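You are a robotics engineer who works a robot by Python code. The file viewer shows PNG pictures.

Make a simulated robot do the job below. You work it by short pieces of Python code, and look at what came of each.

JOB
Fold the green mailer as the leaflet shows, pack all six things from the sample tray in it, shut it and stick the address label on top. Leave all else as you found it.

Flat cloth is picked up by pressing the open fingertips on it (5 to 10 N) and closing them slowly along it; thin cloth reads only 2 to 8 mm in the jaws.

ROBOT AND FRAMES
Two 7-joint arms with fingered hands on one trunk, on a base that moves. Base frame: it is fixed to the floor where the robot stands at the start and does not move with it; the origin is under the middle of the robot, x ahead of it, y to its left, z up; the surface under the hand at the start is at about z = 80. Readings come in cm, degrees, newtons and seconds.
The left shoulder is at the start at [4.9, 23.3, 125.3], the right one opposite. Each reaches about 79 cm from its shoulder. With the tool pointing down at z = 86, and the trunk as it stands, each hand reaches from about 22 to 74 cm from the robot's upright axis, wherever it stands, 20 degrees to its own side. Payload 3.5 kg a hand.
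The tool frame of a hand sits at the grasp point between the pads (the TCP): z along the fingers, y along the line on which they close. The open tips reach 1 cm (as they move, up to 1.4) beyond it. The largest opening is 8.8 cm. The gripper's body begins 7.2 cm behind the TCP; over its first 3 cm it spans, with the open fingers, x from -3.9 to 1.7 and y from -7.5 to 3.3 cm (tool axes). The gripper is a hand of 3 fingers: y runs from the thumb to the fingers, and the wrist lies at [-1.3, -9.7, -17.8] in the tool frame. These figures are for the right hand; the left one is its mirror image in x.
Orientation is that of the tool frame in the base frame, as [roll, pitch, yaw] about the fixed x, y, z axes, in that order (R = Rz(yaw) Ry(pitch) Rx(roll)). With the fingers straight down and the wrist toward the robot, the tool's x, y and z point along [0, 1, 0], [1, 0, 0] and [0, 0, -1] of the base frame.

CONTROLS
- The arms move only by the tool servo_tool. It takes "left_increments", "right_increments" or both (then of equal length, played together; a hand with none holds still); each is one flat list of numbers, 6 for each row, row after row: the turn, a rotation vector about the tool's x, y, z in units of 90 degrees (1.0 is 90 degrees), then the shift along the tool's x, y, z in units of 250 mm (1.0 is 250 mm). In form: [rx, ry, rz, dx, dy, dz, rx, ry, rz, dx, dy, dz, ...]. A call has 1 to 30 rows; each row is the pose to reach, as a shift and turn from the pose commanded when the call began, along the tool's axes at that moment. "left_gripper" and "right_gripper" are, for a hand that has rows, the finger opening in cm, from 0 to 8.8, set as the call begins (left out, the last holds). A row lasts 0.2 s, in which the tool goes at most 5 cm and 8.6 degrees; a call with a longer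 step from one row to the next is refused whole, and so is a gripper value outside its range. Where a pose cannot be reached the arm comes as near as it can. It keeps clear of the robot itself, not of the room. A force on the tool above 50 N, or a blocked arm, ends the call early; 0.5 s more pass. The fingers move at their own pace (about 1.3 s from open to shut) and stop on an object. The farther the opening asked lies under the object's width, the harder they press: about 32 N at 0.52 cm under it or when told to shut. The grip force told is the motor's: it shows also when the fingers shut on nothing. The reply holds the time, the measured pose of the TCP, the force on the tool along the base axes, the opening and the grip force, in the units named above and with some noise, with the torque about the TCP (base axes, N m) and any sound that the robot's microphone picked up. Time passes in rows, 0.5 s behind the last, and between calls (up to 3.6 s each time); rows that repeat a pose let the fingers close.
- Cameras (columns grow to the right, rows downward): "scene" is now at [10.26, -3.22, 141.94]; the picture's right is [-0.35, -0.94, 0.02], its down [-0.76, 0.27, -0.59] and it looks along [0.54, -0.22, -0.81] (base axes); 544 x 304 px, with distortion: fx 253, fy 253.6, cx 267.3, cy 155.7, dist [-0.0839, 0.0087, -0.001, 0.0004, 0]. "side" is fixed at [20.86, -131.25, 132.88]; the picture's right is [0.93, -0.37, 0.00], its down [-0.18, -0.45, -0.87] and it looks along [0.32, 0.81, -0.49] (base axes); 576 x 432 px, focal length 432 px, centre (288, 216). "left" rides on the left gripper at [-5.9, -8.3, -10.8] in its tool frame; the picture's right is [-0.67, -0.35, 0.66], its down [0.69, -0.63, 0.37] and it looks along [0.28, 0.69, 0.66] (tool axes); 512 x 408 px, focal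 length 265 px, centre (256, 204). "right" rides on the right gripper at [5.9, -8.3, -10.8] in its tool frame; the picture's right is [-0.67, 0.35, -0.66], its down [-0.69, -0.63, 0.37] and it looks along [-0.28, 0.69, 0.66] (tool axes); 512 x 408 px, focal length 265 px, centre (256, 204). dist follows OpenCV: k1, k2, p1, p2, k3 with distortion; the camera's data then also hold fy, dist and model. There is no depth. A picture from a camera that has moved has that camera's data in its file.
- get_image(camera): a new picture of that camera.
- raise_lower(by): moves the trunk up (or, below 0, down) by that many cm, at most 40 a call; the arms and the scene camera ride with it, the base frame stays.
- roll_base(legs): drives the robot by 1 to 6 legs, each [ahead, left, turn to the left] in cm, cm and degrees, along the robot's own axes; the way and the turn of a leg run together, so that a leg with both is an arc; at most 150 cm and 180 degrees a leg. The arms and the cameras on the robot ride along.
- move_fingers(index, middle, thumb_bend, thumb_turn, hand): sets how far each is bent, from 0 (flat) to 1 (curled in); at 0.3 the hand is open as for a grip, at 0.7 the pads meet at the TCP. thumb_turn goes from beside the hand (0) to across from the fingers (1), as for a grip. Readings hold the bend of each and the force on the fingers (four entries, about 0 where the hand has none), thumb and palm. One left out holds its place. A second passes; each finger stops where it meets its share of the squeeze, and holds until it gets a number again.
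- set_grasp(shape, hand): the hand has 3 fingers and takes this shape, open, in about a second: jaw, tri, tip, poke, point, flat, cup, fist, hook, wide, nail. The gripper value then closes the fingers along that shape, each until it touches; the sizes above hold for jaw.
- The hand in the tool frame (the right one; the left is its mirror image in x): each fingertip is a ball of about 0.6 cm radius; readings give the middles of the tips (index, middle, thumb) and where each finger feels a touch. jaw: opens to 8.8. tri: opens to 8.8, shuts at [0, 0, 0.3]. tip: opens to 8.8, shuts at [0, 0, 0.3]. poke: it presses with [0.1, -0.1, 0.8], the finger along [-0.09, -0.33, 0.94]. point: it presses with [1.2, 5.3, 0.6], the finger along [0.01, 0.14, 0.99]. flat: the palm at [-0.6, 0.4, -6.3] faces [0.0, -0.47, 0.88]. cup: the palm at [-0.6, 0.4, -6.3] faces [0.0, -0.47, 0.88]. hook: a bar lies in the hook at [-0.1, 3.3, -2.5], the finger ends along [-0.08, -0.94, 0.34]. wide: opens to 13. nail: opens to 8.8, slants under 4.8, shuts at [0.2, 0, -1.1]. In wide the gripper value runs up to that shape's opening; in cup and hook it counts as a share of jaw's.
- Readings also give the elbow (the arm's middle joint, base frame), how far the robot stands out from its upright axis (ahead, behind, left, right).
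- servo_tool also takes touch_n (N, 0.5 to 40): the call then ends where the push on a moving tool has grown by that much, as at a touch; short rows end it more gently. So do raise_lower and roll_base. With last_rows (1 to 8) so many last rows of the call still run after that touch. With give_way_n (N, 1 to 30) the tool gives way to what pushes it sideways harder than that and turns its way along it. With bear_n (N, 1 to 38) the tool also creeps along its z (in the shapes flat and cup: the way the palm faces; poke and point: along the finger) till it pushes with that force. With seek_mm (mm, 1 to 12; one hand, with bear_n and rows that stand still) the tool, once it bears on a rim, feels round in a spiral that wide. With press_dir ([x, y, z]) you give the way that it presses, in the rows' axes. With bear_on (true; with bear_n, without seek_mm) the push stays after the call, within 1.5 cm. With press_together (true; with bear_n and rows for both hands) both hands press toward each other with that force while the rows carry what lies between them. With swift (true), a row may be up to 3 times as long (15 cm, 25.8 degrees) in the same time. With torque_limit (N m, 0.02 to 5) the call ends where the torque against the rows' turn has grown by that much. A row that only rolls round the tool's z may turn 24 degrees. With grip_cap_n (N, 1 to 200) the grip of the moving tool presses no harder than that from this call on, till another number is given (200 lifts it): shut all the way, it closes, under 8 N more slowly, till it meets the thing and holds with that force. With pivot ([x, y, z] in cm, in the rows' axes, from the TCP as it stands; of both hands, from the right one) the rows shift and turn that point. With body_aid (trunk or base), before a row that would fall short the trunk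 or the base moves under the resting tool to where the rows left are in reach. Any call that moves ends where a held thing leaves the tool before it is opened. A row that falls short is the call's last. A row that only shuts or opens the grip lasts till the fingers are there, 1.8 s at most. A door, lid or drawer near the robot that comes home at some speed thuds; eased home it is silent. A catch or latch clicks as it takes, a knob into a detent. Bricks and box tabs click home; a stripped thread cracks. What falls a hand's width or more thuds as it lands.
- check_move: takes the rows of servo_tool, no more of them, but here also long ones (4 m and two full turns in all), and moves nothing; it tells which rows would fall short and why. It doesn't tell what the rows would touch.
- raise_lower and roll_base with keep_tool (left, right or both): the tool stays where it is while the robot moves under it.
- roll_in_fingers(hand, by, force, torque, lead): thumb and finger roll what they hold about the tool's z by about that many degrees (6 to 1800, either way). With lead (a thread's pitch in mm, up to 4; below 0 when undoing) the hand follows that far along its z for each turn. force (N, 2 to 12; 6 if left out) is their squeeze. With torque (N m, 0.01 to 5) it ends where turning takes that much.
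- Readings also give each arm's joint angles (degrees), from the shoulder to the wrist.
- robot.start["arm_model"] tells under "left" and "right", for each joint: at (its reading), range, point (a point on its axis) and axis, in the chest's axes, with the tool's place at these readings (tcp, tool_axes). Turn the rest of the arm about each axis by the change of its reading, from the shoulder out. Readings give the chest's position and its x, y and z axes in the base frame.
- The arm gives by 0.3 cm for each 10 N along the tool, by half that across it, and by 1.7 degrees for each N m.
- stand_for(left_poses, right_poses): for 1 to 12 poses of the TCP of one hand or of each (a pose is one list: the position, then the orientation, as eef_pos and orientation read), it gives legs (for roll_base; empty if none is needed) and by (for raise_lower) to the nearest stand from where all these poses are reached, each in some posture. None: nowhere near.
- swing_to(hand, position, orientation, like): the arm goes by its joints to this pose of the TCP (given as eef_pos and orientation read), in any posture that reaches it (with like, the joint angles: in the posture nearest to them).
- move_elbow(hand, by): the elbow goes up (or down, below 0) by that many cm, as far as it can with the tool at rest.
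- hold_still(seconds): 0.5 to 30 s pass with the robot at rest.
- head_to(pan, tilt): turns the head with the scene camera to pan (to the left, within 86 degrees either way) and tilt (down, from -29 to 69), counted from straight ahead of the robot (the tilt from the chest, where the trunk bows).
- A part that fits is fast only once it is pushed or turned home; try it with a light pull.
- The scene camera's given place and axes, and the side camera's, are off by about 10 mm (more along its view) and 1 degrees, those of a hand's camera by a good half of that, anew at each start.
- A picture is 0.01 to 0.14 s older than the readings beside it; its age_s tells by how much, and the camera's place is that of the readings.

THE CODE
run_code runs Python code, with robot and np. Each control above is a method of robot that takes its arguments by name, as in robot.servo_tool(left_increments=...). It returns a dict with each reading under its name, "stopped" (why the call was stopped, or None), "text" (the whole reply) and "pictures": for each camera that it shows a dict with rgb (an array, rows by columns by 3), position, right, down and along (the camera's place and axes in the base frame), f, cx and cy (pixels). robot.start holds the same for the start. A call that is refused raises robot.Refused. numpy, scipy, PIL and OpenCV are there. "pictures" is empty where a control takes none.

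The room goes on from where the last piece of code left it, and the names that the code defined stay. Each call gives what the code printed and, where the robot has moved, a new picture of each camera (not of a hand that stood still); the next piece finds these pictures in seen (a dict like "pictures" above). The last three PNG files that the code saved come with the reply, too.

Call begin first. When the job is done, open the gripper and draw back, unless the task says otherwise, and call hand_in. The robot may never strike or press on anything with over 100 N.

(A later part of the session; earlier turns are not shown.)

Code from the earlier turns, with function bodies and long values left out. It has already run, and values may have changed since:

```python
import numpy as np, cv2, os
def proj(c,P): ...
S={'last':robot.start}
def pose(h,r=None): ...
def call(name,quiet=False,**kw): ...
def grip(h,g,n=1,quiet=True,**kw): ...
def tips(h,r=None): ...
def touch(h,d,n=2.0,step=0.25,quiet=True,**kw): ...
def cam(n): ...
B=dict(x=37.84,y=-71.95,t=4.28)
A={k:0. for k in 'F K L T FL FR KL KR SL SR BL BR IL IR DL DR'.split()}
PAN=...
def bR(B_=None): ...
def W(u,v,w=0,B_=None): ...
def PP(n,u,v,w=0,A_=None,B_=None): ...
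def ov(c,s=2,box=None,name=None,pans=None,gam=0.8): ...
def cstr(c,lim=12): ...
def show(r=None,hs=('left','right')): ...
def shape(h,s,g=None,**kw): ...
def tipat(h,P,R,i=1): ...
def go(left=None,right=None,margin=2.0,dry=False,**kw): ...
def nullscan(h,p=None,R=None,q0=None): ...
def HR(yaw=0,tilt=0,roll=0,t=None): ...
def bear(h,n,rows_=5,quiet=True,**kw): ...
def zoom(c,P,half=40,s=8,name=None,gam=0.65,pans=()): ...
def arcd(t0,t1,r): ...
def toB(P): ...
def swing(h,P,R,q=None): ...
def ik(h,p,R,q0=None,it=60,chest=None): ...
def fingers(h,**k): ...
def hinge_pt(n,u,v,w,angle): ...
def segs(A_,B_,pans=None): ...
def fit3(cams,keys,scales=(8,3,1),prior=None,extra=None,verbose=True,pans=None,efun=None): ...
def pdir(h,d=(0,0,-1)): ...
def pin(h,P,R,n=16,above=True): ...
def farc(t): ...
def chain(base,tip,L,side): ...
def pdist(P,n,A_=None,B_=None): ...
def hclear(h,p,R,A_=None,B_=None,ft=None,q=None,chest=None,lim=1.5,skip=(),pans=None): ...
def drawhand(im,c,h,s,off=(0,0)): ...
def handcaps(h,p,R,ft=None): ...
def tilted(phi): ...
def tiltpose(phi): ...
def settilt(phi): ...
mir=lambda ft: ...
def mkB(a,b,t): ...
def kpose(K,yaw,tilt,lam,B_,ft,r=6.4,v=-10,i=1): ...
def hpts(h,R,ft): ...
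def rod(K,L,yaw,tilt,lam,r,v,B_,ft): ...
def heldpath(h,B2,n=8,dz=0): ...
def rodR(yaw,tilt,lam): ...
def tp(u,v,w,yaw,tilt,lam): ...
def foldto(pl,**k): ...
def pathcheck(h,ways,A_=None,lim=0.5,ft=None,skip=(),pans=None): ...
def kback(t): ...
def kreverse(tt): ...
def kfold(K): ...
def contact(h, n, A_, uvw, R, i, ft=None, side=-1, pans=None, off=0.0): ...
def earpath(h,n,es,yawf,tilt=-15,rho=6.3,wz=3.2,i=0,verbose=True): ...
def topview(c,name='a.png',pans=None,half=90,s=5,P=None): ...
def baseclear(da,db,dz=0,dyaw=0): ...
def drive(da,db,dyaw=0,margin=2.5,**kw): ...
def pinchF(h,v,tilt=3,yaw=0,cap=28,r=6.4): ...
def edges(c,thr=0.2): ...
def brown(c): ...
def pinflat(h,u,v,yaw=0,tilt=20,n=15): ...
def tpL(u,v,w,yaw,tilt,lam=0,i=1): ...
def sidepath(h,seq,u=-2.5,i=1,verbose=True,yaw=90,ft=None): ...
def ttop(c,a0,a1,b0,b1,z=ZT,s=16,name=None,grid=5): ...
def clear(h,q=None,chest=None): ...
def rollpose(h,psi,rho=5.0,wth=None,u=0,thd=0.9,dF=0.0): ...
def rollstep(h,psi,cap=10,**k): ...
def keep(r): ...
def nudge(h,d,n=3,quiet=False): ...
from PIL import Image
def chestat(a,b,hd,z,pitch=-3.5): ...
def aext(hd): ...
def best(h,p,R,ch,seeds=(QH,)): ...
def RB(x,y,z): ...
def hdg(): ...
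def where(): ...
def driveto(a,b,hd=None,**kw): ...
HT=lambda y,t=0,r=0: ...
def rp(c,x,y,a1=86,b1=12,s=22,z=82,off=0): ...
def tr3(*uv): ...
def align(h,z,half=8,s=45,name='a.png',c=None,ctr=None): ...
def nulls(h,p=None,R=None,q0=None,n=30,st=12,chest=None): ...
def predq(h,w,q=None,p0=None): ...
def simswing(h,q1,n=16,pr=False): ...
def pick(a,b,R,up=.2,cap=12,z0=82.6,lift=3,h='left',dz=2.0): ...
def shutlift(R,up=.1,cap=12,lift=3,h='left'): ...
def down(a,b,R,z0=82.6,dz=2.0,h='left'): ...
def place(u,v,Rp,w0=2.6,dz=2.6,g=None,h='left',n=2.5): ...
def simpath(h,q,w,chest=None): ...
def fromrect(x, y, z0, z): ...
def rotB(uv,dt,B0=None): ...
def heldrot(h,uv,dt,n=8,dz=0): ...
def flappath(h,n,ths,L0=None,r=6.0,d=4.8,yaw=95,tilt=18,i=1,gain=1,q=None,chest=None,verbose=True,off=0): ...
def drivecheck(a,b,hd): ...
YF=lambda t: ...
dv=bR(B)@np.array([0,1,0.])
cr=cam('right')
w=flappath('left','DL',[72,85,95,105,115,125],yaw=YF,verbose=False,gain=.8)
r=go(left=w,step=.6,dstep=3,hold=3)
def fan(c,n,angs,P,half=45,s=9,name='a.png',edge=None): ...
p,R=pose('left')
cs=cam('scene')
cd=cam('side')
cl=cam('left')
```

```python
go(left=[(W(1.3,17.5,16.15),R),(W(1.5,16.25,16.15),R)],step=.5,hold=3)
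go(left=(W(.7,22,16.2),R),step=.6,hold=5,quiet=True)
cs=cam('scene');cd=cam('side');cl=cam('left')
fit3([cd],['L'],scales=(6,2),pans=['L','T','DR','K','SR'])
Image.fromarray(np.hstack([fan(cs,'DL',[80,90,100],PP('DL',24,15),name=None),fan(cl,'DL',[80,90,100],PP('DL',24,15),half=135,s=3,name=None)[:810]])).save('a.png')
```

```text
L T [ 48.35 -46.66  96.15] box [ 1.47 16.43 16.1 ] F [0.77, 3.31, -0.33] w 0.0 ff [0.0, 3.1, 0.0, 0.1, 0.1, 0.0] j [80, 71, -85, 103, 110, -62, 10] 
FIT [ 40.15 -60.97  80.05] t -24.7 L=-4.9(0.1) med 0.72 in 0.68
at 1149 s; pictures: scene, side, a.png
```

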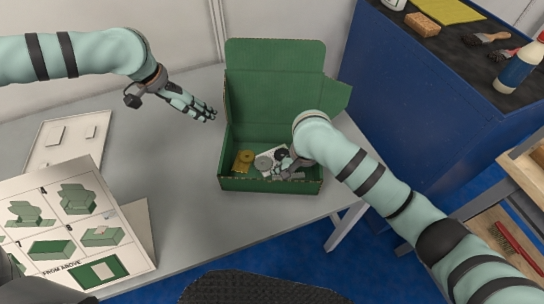

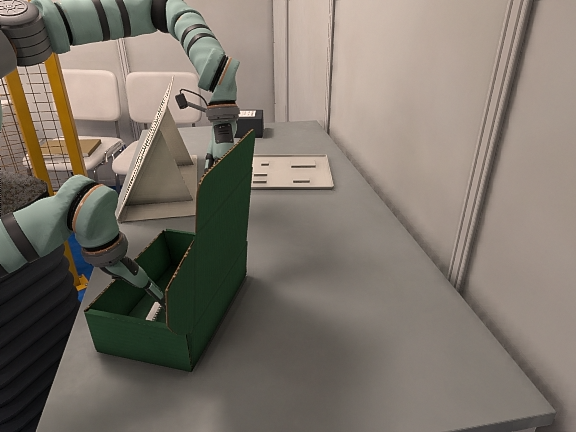

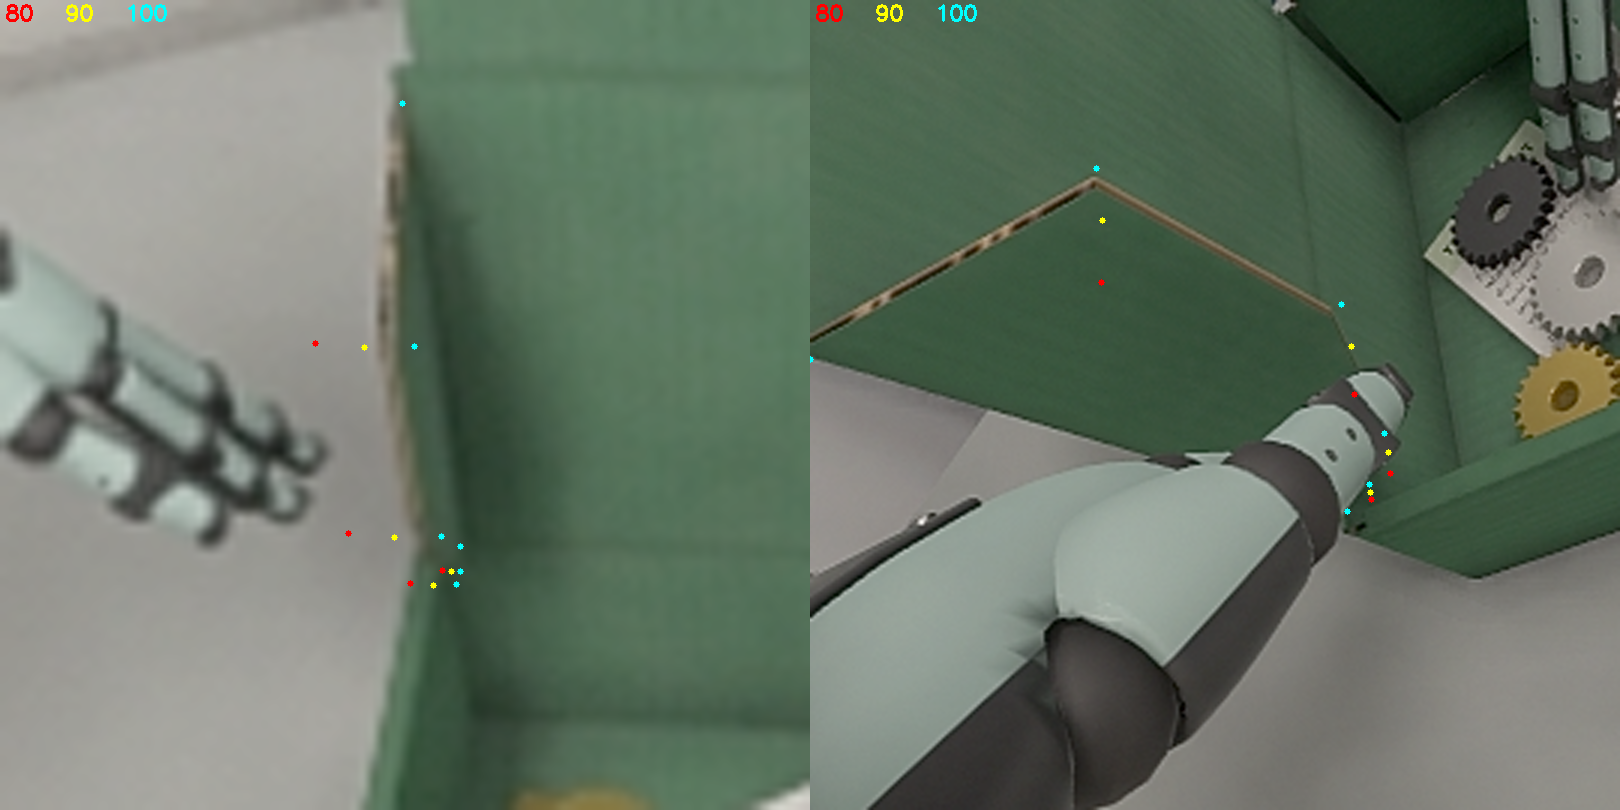

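```python
A['DL']=96
p,R=pose('right'); w=[(p+[0,0,12],R),tipat('right',W(-7,-20,17),HR(55,22))]; print(pathcheck('right',w,lim=.5),go(right=w,dry=True)); go(right=w,quiet=True)
w=[tipat('left',W(-4,19,19),HR(-45,22))]; print(pathcheck('left',w,lim=1),go(left=w,dry=True)); go(left=w,quiet=True)
print(drivecheck(-4.2,-41.75,-18),baseclear(0,0,0,15))
show()
```

```text
DRY right ikerr 0.0 [  37   44  -20  119  116 -134   41] table:9.4(palm) mutual 18.4
{} []
DRY left ikerr 0.0 [ 82  99 -88 133 106 -65  33] leaflet:6.7(flange) mutual 36.8
{} []
{} {('left', 'leaflet'): (-1.1, 'palm')}
L T [ 40.48 -33.9  100.97] box [-11.01  24.73  20.92] F [-0.1, -0.2, -0.3] w 0.0 ff [0.0, 0.1, 0.0, 0.1, 0.0, 0.1] j [80, 100, -86, 133, 106, -65, 33] leaflet:6.6(flange)
R T [ 17.97 -80.    99.19] box [-12.2  -26.56  19.14] F [-0.6, -0.5, -0.5] w 0.02 ff [0.0, 0.1, 0.1, 0.0, 0.0, 0.0] j [40, 44, -23, 117, 119, -136, 44]
at 1154 s; pictures: scene, right, left, side
```

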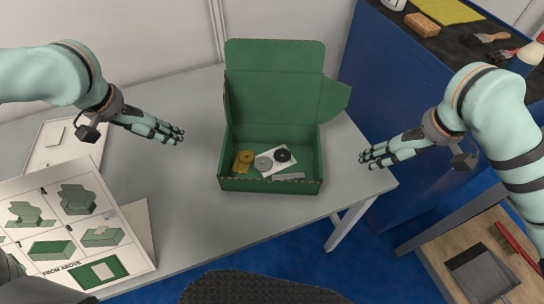

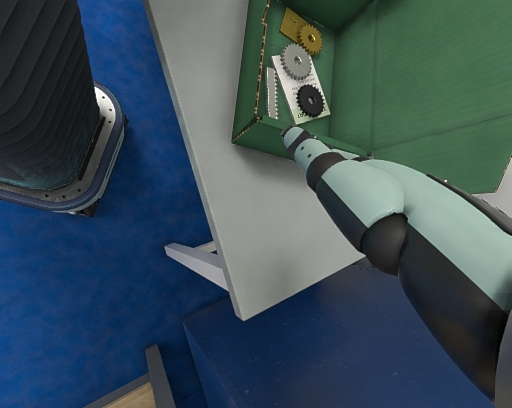

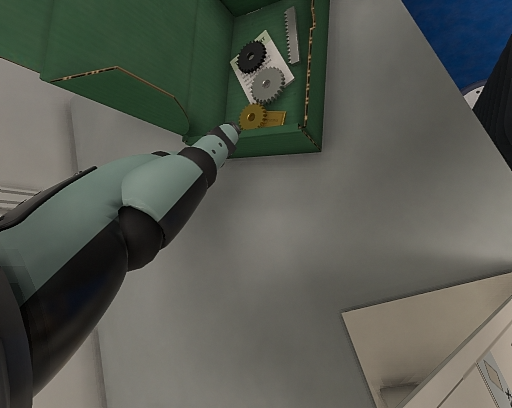

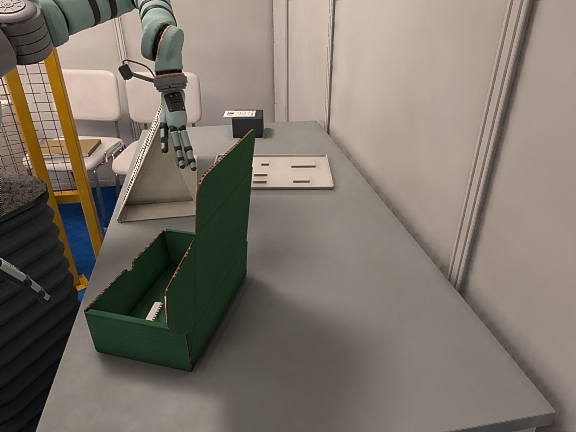

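```python
for st in [(-4.2,-41.75,-33),(-4.2,-44,-18),(-6,-48,-12)]:
    ch=chestat(*st,121.8); print(st)
    flappath('right','DR',[0,35,90,130],chest=ch,yaw=YF)
    R=HR(-20,30); p,_=tipat('left',W(-.3,-3.2,1.4),R); q,e=ik('left',p,R,chest=ch); print('pin',q.astype(int),round(e,1),cstr(clear('left',q,ch)),hclear('left',p,R,dict(A,L=22),q=q,chest=ch,lim=1.5))
```

```text
(-4.2, -41.75, -33)
0 -5 idx0 [ 26.  -18.1] [ 12.4 -16.2  13.5] [  80   12   -9   13   77 -107  -66] 2.4  {}
35 19 idx2 [ 23.4 -17.6] [  5.6 -16.4  13.3] [  56   13   -5   62   93 -138  -23] 0.0  {}
90 -5 idx1 [ 24.2 -18.5] [  4.7 -12.3  14.5] [  49   12   -9   80   94 -140    4] 0.0  {}
130 -24 mid2 [ 22.2 -16.2] [ 7.6 -9.  15.2] [  51    7  -11   78   85 -134   14] 0.0  {}
pin [ 76  35 -93  99  89 -76  95] 0.0 leaflet:7.0(upper) table:7.0(palm) {'base/idx2': 1.3, 'base/mid2': 0.6}
(-4.2, -44, -18)
0 -5 idx0 [ 26.  -18.1] [ 12.4 -16.2  13.5] [  56   24    1   53   93 -137  -35] 0.0  {}
35 19 idx2 [ 23.4 -17.6] [  5.6 -16.4  13.3] [  38   29   -2   87  110 -145   -3] 0.0  {}
90 -5 idx1 [ 24.2 -18.5] [  4.7 -12.3  14.5] [  35   30   -8  100  106 -140   20] 0.0  {}
130 -24 mid2 [ 22.2 -16.2] [ 7.6 -9.  15.2] [  39   25  -11   99   98 -136   31] 0.0  {}
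pin [ 79  20 -92  87  92 -77  83] 0.0 leaflet:5.2(upper) table:7.0(palm) {'base/idx2': 1.3, 'base/mid2': 0.6}
(-6, -48, -12)
0 -5 idx0 [ 26.  -18.1] [ 12.4 -16.2  13.5] [  49   27    1   64   99 -140  -23] 0.0  {}
35 19 idx2 [ 23.4 -17.6] [  5.6 -16.4  13.3] [  33   33   -2   94  111 -142    2] 0.0  {}
90 -5 idx1 [ 24.2 -18.5] [  4.7 -12.3  14.5] [  32   32   -8  106  106 -137   26] 0.0  {}
130 -24 mid2 [ 22.2 -16.2] [ 7.6 -9.  15.2] [  37   29  -13  103   98 -135   38] 0.0  {}
pin [ 79  21 -92  86  93 -76  75] 0.0 leaflet:6.2(upper) table:7.0(palm) {'base/idx2': 1.3, 'base/mid2': 0.6}
at 1154 s; pictures: none, as the robot has not moved
```

```python
w=[tipat('left',W(-7,-1,18),HR(-30,28))]; print(pathcheck('left',w,lim=1),go(left=w,dry=True)); go(left=w,quiet=True)
print(drivecheck(-6,-46.5,-33),drivecheck(-6,-46.5,-15),baseclear(-1.8,-4.7,0,18))
driveto(-6,-46.5,-15); call('head_to',quiet=True,pan=-8,tilt=52); show()
cs=cam('scene');cd=cam('side');cr=cam('right');cl=cam('left')
fit3([cs,cd,cr,cl],['x','y','t','L'],scales=(4,2))
R=HR(-20,30); w=[tipat('left',W(-.3,-3.2,10),R),tipat('left',W(-.3,-3.2,2.2),R)]; print(go(left=w,dry=True),pathcheck('left',w,lim=1.2))
w=flappath('right','DR',[0],yaw=YF,off=-.9); p,R=w[0]; dv=bR(B)@np.array([0,1,0.])
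w=[(p-dv*6+[0,0,5]-bR(B)@np.array([8,0,0]),HR(80,18)),(p-dv*6+[0,0,5],R),(p,R)]; print(go(right=w,dry=True),pathcheck('right',w,lim=1.2))
```

```text
DRY left ikerr 0.0 [ 97  52 -89 128 107 -83  99] leaflet:8.1(wrist) mutual 17.7
{} []
{} {} {}
robot [ -5.7  -46.75   0.  ] -14.899999999999999 None
L T [ 27.5  -46.79 100.63] box [-17.42   7.59  20.58] F [-0.5, -0.2, 0.2] w 0.0 ff [0.0, 0.0, 0.0, 0.0, 0.1, 0.0] j [99, 52, -91, 129, 107, -81, 99] 
R T [ 27.01 -76.18  98.98] box [ -5.58 -19.31  18.93] F [-0.1, -0.7, -0.4] w 0.02 ff [0.0, 0.1, 0.1, 0.1, 0.1, 0.0] j [40, 44, -23, 117, 119, -136, 44] 
FIT [ 40.01 -61.05  80.05] t -24.9 L=-5.4(0.1) med 1.15 in 0.60
DRY left ikerr 0.0 [ 82  22 -94  88  95 -75  78] leaflet:6.9(upper) table:7.8(palm) mutual 7.0
[] {}
0 -5 idx0 [ 26.  -18.1] [ 13.3 -16.3  13.3] [  56   25    2   53   92 -135  -33] 0.0  {}
DRY right ikerr 0.0 [  56   25    2   53   91 -136  -33]  mutual 20.7
[] {'DR/idx2': (1.0, '22/24'), 'DR/idx1': (0.8, '23/24'), 'DR/idx0': (0.8, '23/24'), 'DR/th2': (0.8, '24/24')}
at 1160 s; pictures: scene, right, left, side
```

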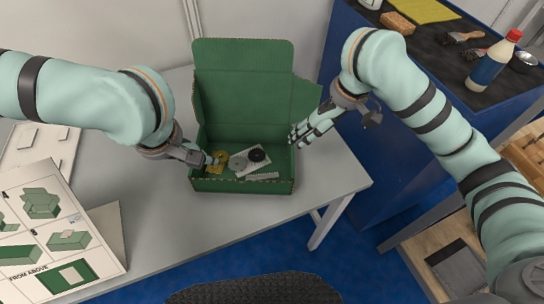

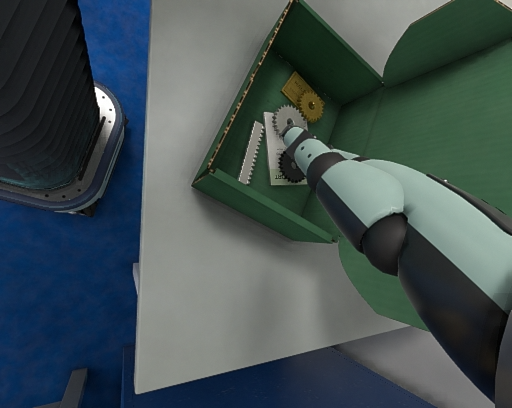

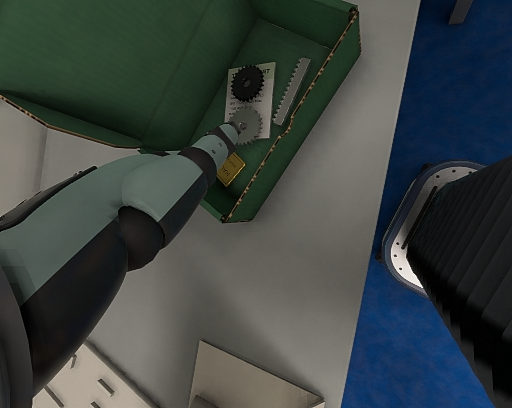

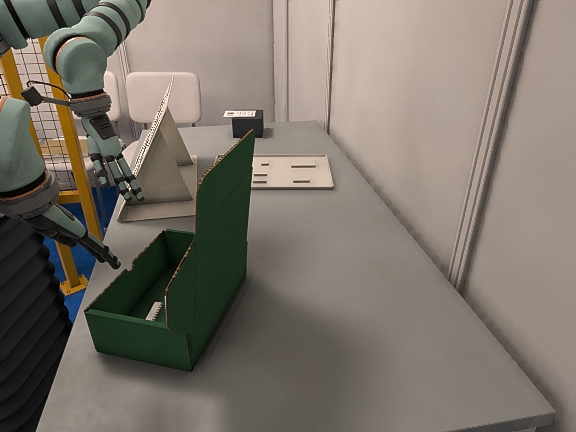

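```python
go(right=w)
R=HR(-20,30); go(left=[tipat('left',W(-.3,-3.0,10),R),tipat('left',W(-.3,-3.0,2.2),R)],quiet=True); touch('left',[0,0,-2],6,step=.2)
bear('left',14,12,quiet=False,bear_on=True,press_dir=pdir('left')); print(toB(tips('left')),S['last'].get('left_touch'))
w=flappath('right','DR',[5,15,25,35,48,60],yaw=YF,verbose=False); r=go(right=w,step=.6,dstep=3,hold=2); print(r.get('right_touch'),r['left_finger forces'])
if r.get('right_touch') and not r['stopped']:
    w=flappath('right','DR',[72,85,95,105,115,125],yaw=YF,verbose=False,gain=.8); r=go(right=w,step=.6,dstep=3,hold=3); print(r.get('right_touch'),r['left_finger forces'])
    pR,RR=pose('right'); c1=cam('scene')
    go(right=(pR+bR(B)@np.array([-.5,-5.5,0]),RR),step=.6,hold=5,quiet=True)
A['DR']=90; cs=cam('scene');cd=cam('side');cr=cam('right')
fit3([cd],['L'],scales=(6,2),pans=['L','T','K','SR'])
Image.fromarray(np.hstack([fan(cs,'DR',[80,90,100],PP('DR',24,-15),name=None),fan(cr,'DR',[80,90,100],PP('DR',24,-15),half=135,s=3,name=None)[:810]])).save('a.png')
```

```text
R T [ 42.24 -89.67  94.82] box [ 14.08 -25.01  14.77] F [0.5, 0.8, -0.3] w 0.02 ff [0.0, 0.0, 0.0, 0.0, 0.0, 0.0] j [56, 30, -7, 54, 99, -130, -32] 
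L T [ 31.87 -58.29  83.76] box [-8.55 -0.93  3.71] F [-1.41, 3.15, 11.08] w 0.0 ff [0.0, 13.8, 0.0, 0.0, 0.0, 0.1] j [81, 22, -95, 89, 90, -72, 79] leaflet:6.2(upper) table:6.6(palm)
[[-1.55 -4.34  1.55]
 [ 0.01 -3.02  1.07]
 [-4.07 -6.16  4.94]] [None, [0.86, 9.39, -1.46], None]
R T [ 32.01 -83.67  94.74] box [  2.27 -23.89  14.69] F [-0.07, -1.6, -0.24] w 8.1 ff [1.5, 0.0, 0.0, 0.1, 0.1, 0.0] j [35, 39, -12, 98, 108, -128, 6] 
[[1.35, 8.95, -2.44], None, None] [0.0, 13.1, 0.0, 0.1, 0.0, 0.0]
R T [ 34.44 -77.25  96.36] box [  1.78 -17.03  16.31] F [-3.36, -2.15, -0.02] w 0.0 ff [0.1, 3.4, 0.0, 0.0, 0.0, 0.1] j [41, 35, -19, 102, 100, -125, 33] 
[None, [-1.3, 9.81, -1.94], None] [0.0, 13.8, 0.0, 0.0, 0.0, 0.0]
FIT [ 40.01 -61.05  80.05] t -24.9 L=-5.5(0.1) med 1.05 in 0.65
at 1186 s; pictures: scene, right, left, side, a.png
```

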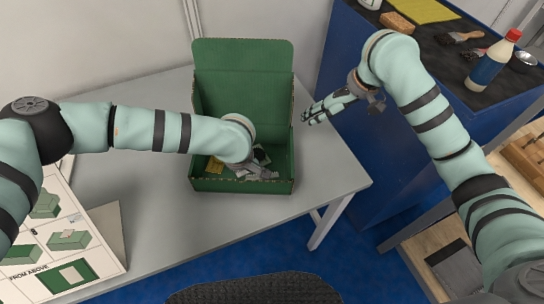

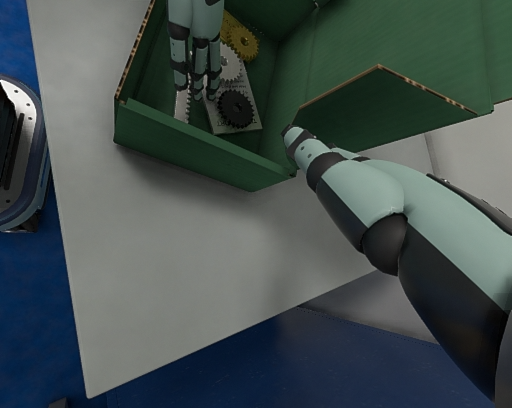

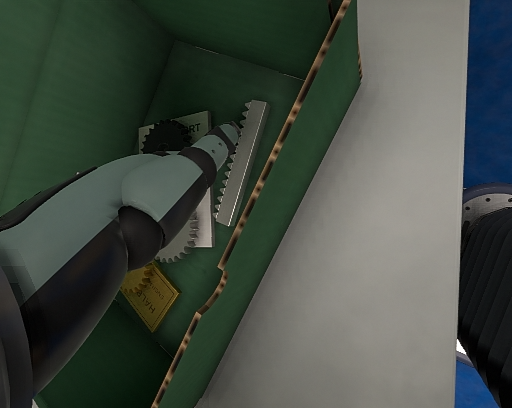

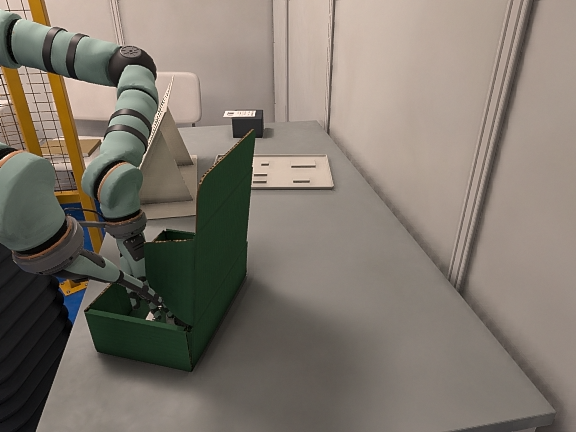

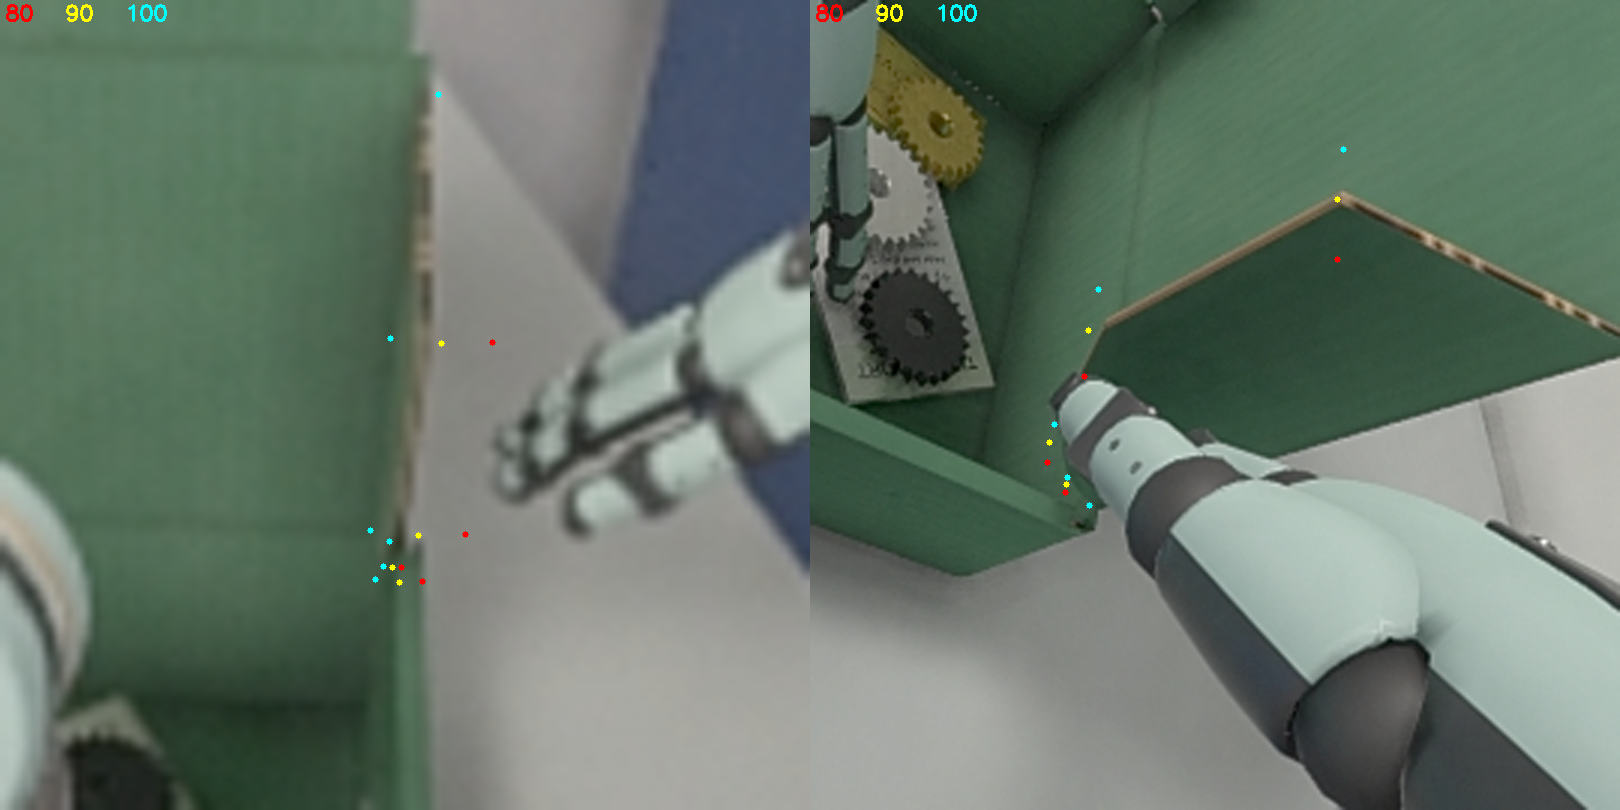

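```python
go(right=[(W(1.7,-17.6,16.3),RR),(W(1.85,-16.4,16.3),RR)],step=.5,hold=3)
go(right=(W(1.2,-23,16.3),RR),step=.6,hold=5,quiet=True)
p,R=pose('left'); w=[(p+[0,0,12],R),tipat('left',W(-9,9,19),HR(-25,28))]; print(pathcheck('left',w,lim=.5),go(left=w,dry=True)); go(left=w,quiet=True)
cs=cam('scene');cd=cam('side');cr=cam('right')
fit3([cd],['L'],scales=(6,2),pans=['L','T','K','SR'])
Image.fromarray(np.hstack([fan(cs,'DL',[80,90,100],PP('DL',24,15),name=None),fan(cs,'DR',[80,90,100],PP('DR',24,-15),name=None),fan(cr,'DR',[80,90,100],PP('DR',24,-15),half=135,s=3,name=None)[:810]])).save('a.png')
```

```text
R T [ 34.75 -76.76  96.24] box [  1.85 -16.47  16.19] F [-2.74, -1.37, -0.15] w 8.06 ff [0.0, 2.7, 0.0, 0.0, 0.1, 0.1] j [41, 35, -20, 101, 99, -125, 33] 
DRY left ikerr 0.0 [ 95  61 -88 129 109 -81  77] leaflet:7.6(upper) table:9.3(palm) mutual 12.9
{} []
FIT [ 40.01 -61.05  80.05] t -24.9 L=-5.4(0.1) med 1.32 in 0.55
at 1196 s; pictures: scene, right, left, side
```

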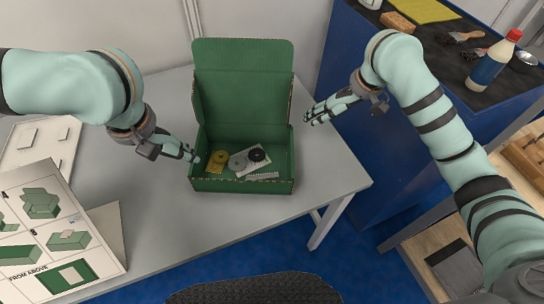

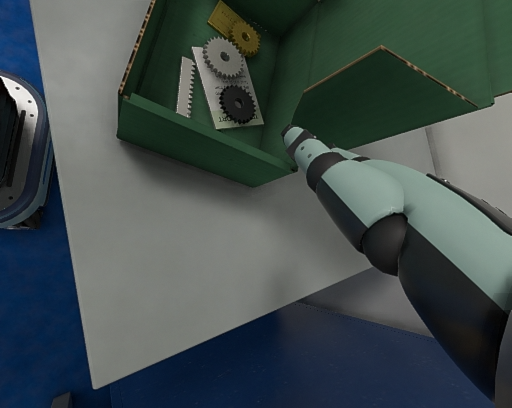

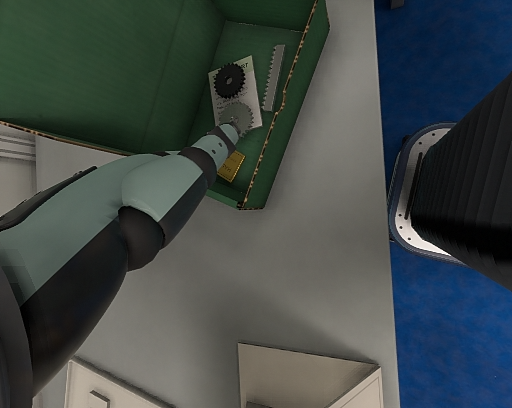

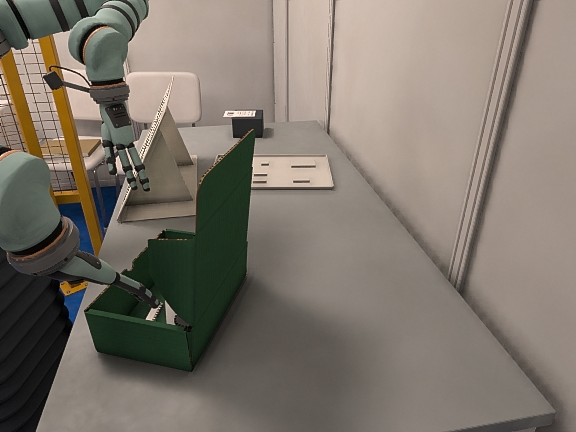

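View /tmp/a.png

```text
The path /tmp/a.png does not exist. Please provide a valid path.
```

```python
Image.fromarray(np.hstack([fan(cs,'DL',[80,90,100],PP('DL',24,15),s=6,name=None),fan(cs,'DR',[80,90,100],PP('DR',24,-15),s=6,name=None),fan(cr,'DR',[80,90,100],PP('DR',24,-15),half=135,s=2,name=None)[:540]])).save('b.png')
```

```text
at 1196 s; pictures: b.png
```

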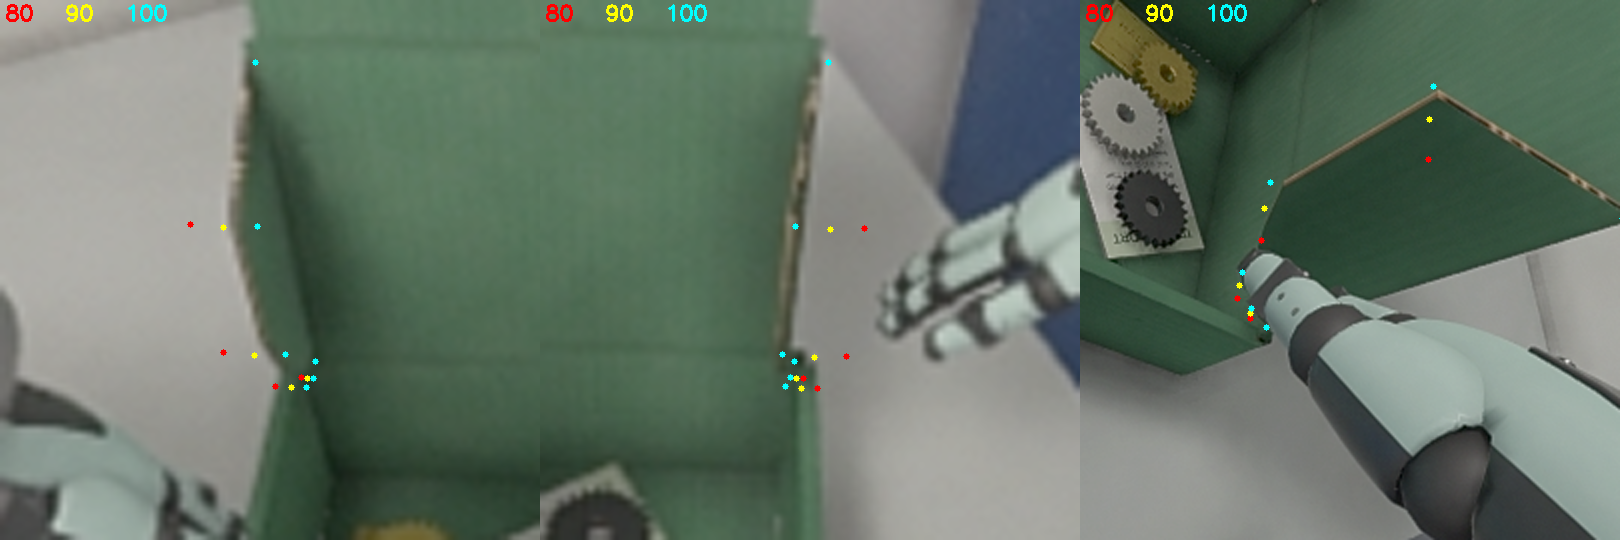

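```python
A.update(DL=96,DR=98)
w=[tipat('left',W(-9,15,21),HR(-25,25))]; print(go(left=w,dry=True)); go(left=w,quiet=True)
w=[tipat('right',W(-2,-19,24),HR(60,15))]; print(go(right=w,dry=True),pathcheck('right',w,lim=1.5)); go(right=w,quiet=True)
shape('right','jaw',4.0); show()
def tuckpose(tau,lam=None,rho=5.9,v=-1.5,yaw=0,back=0):
    lam=A['L'] if lam is None else lam; A_=dict(A,T=tau,L=lam); up_=tau+lam+(A['K']-90)
    R=HR(yaw,-(up_*.62+15)); return (PP('T',32+rho+back,v,0,A_)-R[:,2]*.35,R)
w0=[(W(0,-12,35),HR(25,0)),tuckpose(0,back=4.5),tuckpose(0)]
w1=[tuckpose(t) for t in range(10,101,10)]
print(go(right=w0+w1,dry=True),pathcheck('right',w0,lim=1.2))
q=np.array(S['last']['right_joint angles']); q,*o=simpath('right',q,w0); print(q.astype(int),o)
ftc=np.array([[.5,.6,.3],[-.9,.6,.3],[0,-.7,.3]])
for t in (0,30,60,100):
    p,R=tuckpose(t); q,e=ik('right',p,R,q); print(t,q.astype(int),hclear('right',p,R,dict(A,T=t),ft=ftc,q=q,lim=.6))
```

```text
DRY left ikerr 0.0 [ 92  75 -85 132 110 -79  65] leaflet:11.7(flange) mutual 29.8
[]
DRY right ikerr 0.0 [  28   60   -3  128  124 -124   44]  mutual 33.8
[] {}
L T [ 31.96 -37.53 103.24] box [-17.22  17.94  23.19] F [-0.01, -0.06, -0.04] w 0.0 ff [0.0, 0.0, 0.1, 0.0, 0.1, 0.0] j [92, 76, -85, 133, 109, -79, 65] 
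R T [ 22.07 -81.88 104.69] box [ -7.49 -26.45  24.64] F [0.0, -0.09, 0.15] w 4.04 ff [0.0, 0.0, 0.0, 0.0, 0.0, 0.0] j [28, 61, -4, 128, 123, -122, 44] 
DRY right ikerr 0.0 [  60   26  -85  101   -1 -130  145]  mutual 7.4
[] {}
[  74   28  -47   90   68 -118  107] [np.float64(0.0), 31.8, 99, 15]
0 [  74   28  -47   90   68 -118  107] {'T/idx2': -0.2, 'T/th2': -0.1, 'T/th1': 0.6, 'T/mid2': -0.2, 'T/idx1': -0.2}
30 [  69   30  -55  107   50 -122  119] {'T/idx2': -0.2, 'T/th2': -0.1, 'T/th1': 0.3, 'T/mid2': -0.2, 'T/idx1': 0.1}
60 [  64   30  -67  113   26 -126  129] {'T/idx2': -0.2, 'T/th2': -0.1, 'T/th1': -0.0, 'T/mid2': -0.2, 'T/idx1': 0.4}
100 [  60   26  -85  101   -2 -130  145] {'T/idx2': -0.2, 'T/mid2': -0.2, 'T/th2': -0.2, 'T/th1': -0.4}
at 1203 s; pictures: scene, right, left, side
```

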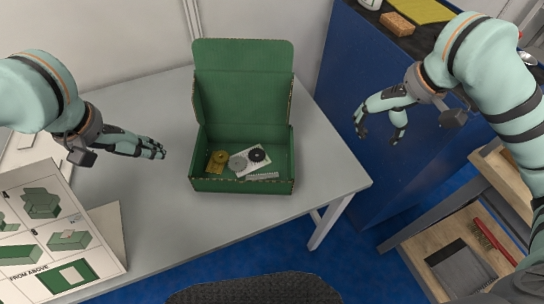

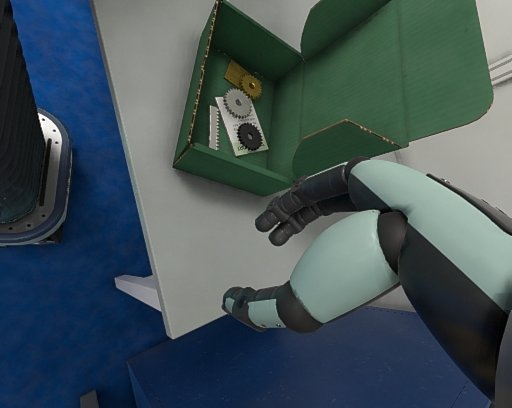

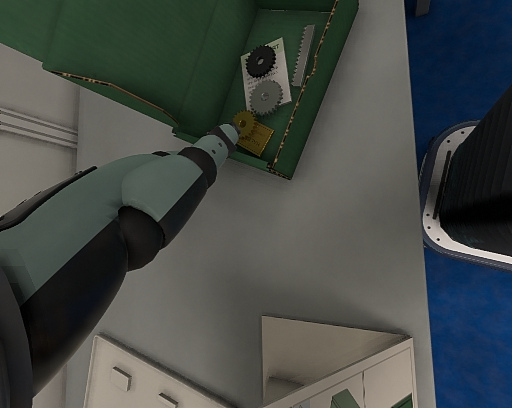

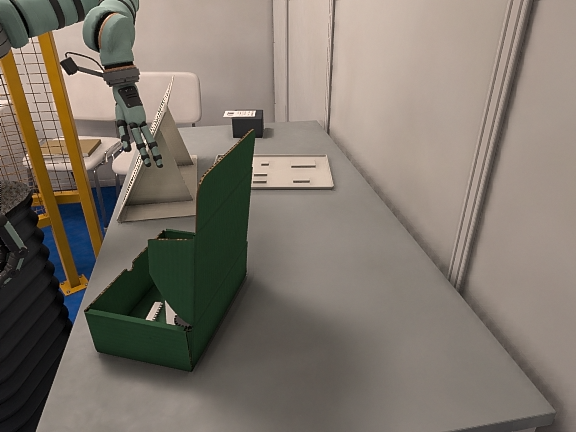

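```python
def tuckpose(tau,lam=None,rho=5.9,v=-2.5,yaw=0,back=0):
    lam=A['L'] if lam is None else lam; A_=dict(A,T=tau,L=lam); up_=tau+lam+(A['K']-90)
    R=HR(yaw,-(up_*.76+9)); return (PP('T',32+rho+back,v,0,A_)-R[:,2]*.35,R)
w0=[(W(0,-12,35),HR(25,0)),tuckpose(0,back=4.5),tuckpose(0)]
print(pathcheck('right',w0,lim=1.0)); go(right=w0[:2],quiet=True); go(right=w0[2],step=1,touch_n=3)
cd=cam('side'); cr=cam('right'); zoom(cd,pose('right')[0],45,9,'a.png',pans=('T','L')); ov(cr,2,None,'b.png')
```

```text
{}
R T [ 49.53 -68.24 109.67] box [11.66 -2.51 29.62] F [-0.5, 0.3, -0.2] w 4.04 ff [0.0, 0.0, 0.1, 0.0, 0.1, 0.1] j [76, 30, -45, 87, 78, -120, 106]
at 1209 s; pictures: scene, right, side, a.png, b.png
```

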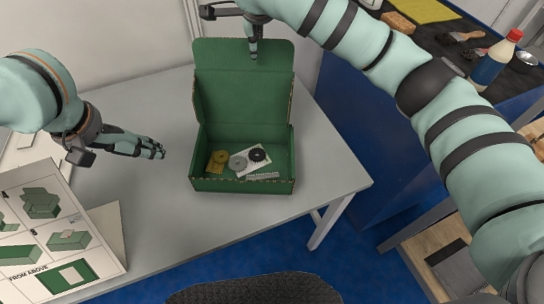

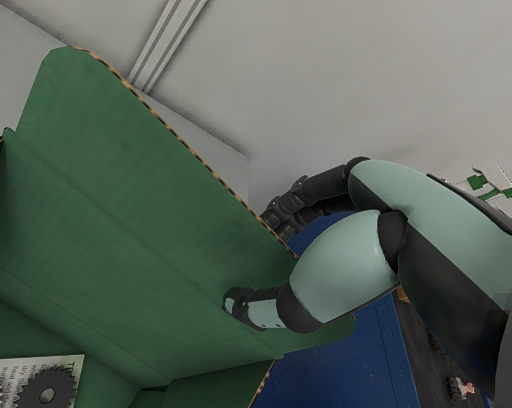

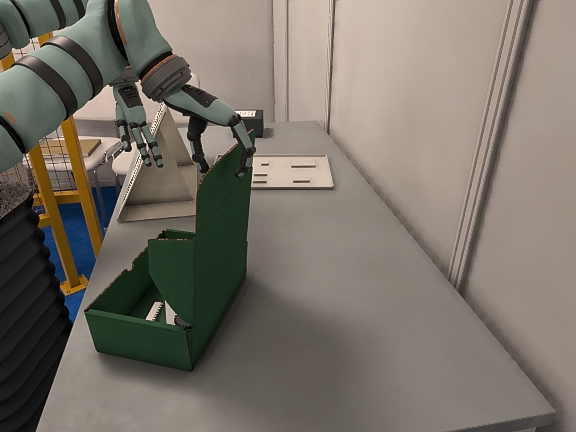

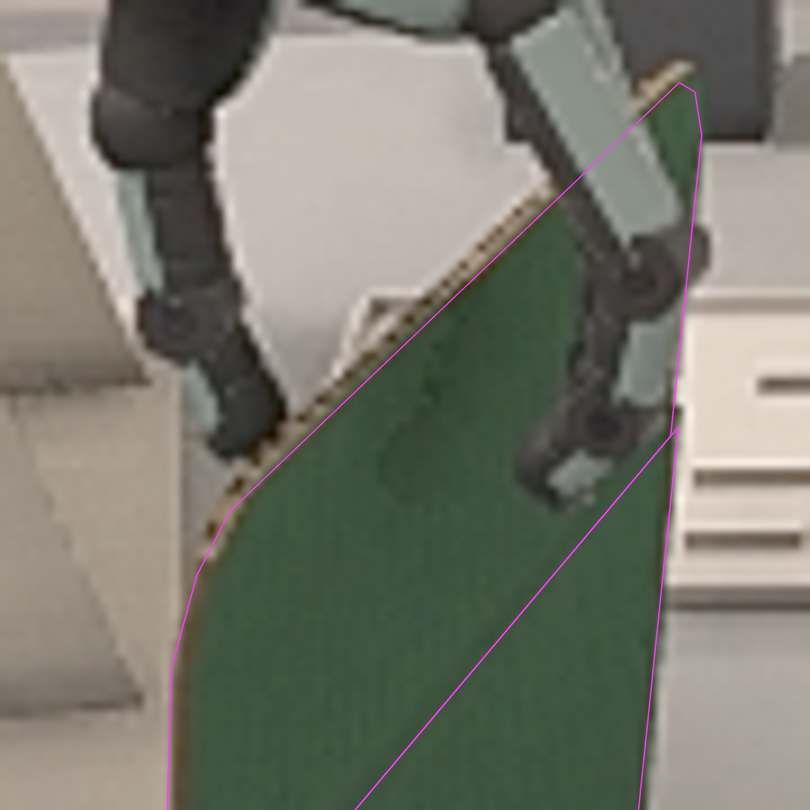

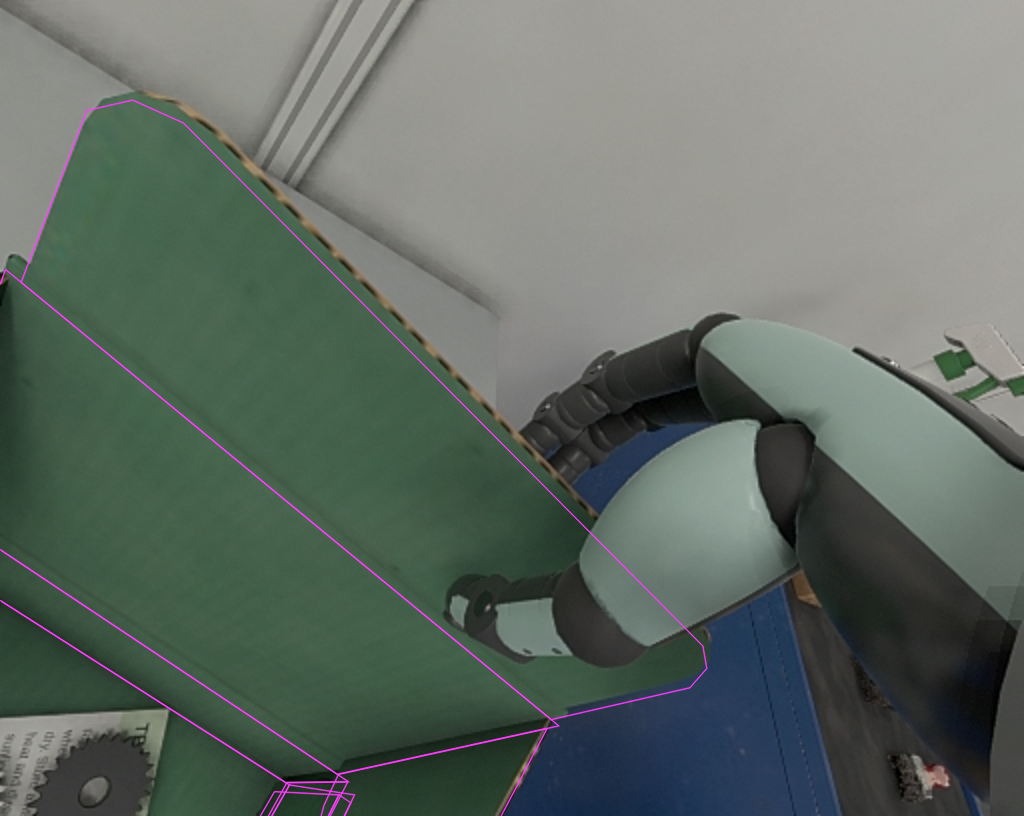

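```python
grip('right',0,grip_cap_n=10); grip('right',0,grip_cap_n=22); show(hs=('right',))
L0=A['L']
r=go(right=[tuckpose(t,L0) for t in range(10,56,5)],step=.6,dstep=3,hold=2); print(r.get('right_touch'))
A['T']=55; cd=cam('side'); cs=cam('scene'); fit3([cd],['L','T'],scales=(8,3),pans=['L','T','K','SR','DR'])
ov(cd,3,(40,90,340,390),'a.png')
```

```text
R T [ 49.5  -68.36 109.62] box [11.68 -2.63 29.57] F [-0.1, -0.15, 0.31] w 0.0 ff [12.3, 7.0, 0.1, 0.0, 18.6, 0.1] j [76, 30, -45, 87, 78, -120, 106] 
R T [ 44.61 -65.84 108.45] box [ 6.19 -2.41 28.4 ] F [-1.65, 0.8, 14.84] w 0.0 ff [16.5, 9.2, 0.1, 0.1, 19.3, 0.1] j [65, 32, -66, 115, 31, -127, 129] 
[[0.51, 0.13, 0.35], [-0.96, 0.14, 0.39], [0.03, -0.11, 0.16]]
FIT [ 40.01 -61.05  80.05] t -24.9 L=1.3(0.2) T=30.4(1.1) med 2.03 in 0.38
at 1217 s; pictures: scene, right, side, a.png
```

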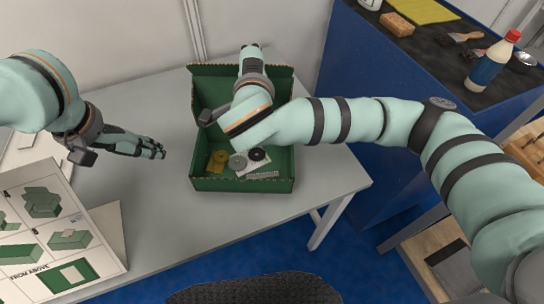

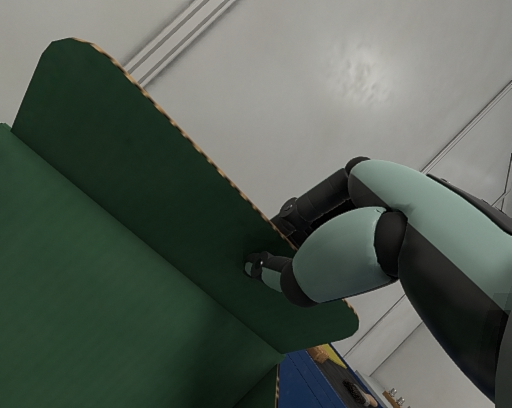

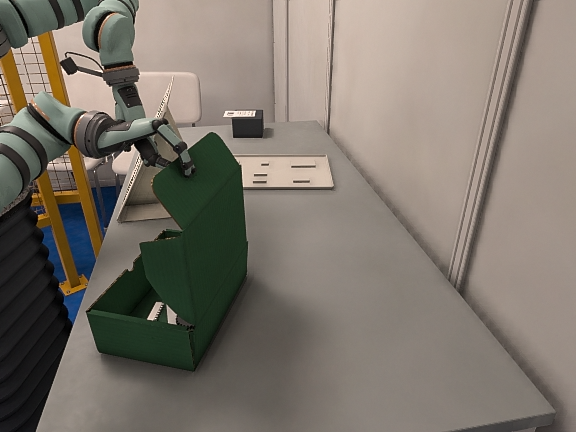

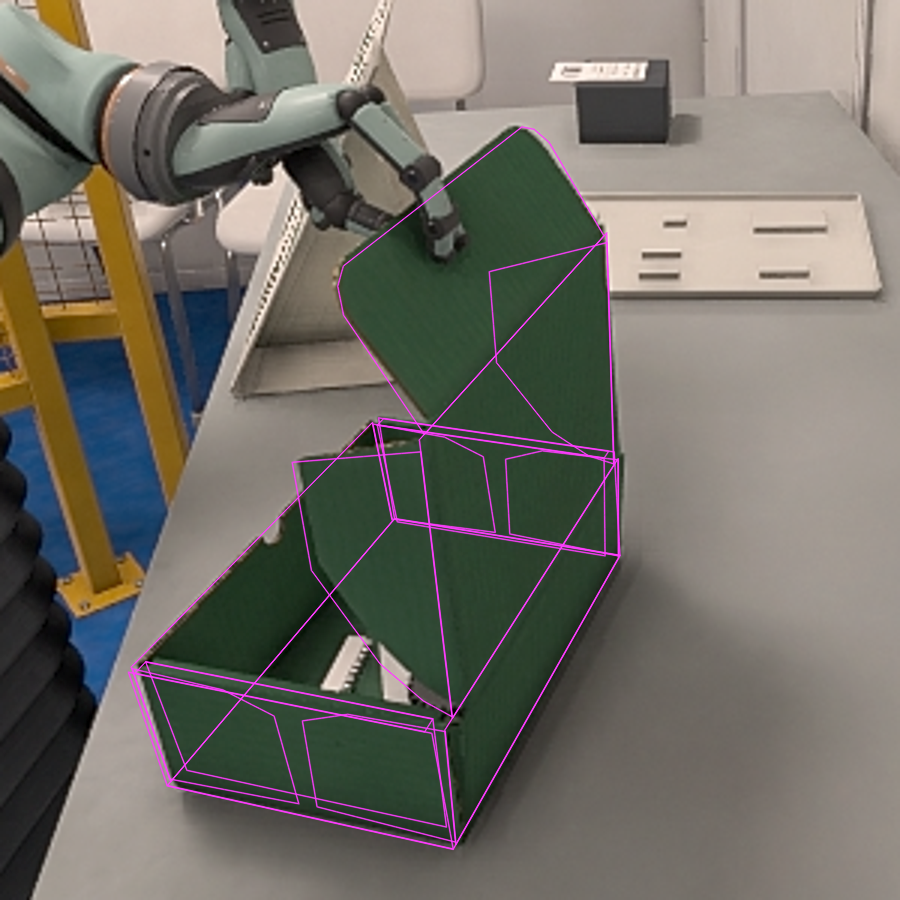

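```python
r=go(right=[tuckpose(t,L0-1) for t in range(60,96,5)],step=.6,dstep=3,hold=3); print(r.get('right_touch'))
A['T']=85; cd=cam('side'); cs=cam('scene'); fit3([cd,cs],['x','y','t','L','T'],scales=(8,3,1.5))
ov(cd,3,(40,90,340,390),'a.png')
```

```text
R T [ 43.16 -65.3  103.98] box [ 4.65 -2.53 23.93] F [-0.26, 0.44, 11.17] w 0.0 ff [20.5, 13.6, 0.1, 0.0, 23.0, 0.1] j [60, 28, -85, 102, -4, -131, 146] 
[[0.55, 0.04, 0.47], [-1.27, 0.24, 0.83], [-0.05, -0.28, 0.09]]
FIT [ 40.32 -60.75  80.05] t -24.7 L=-2.4(0.4) T=94.8(0.7) med 0.84 in 0.62
at 1221 s; pictures: scene, right, side, a.png
```

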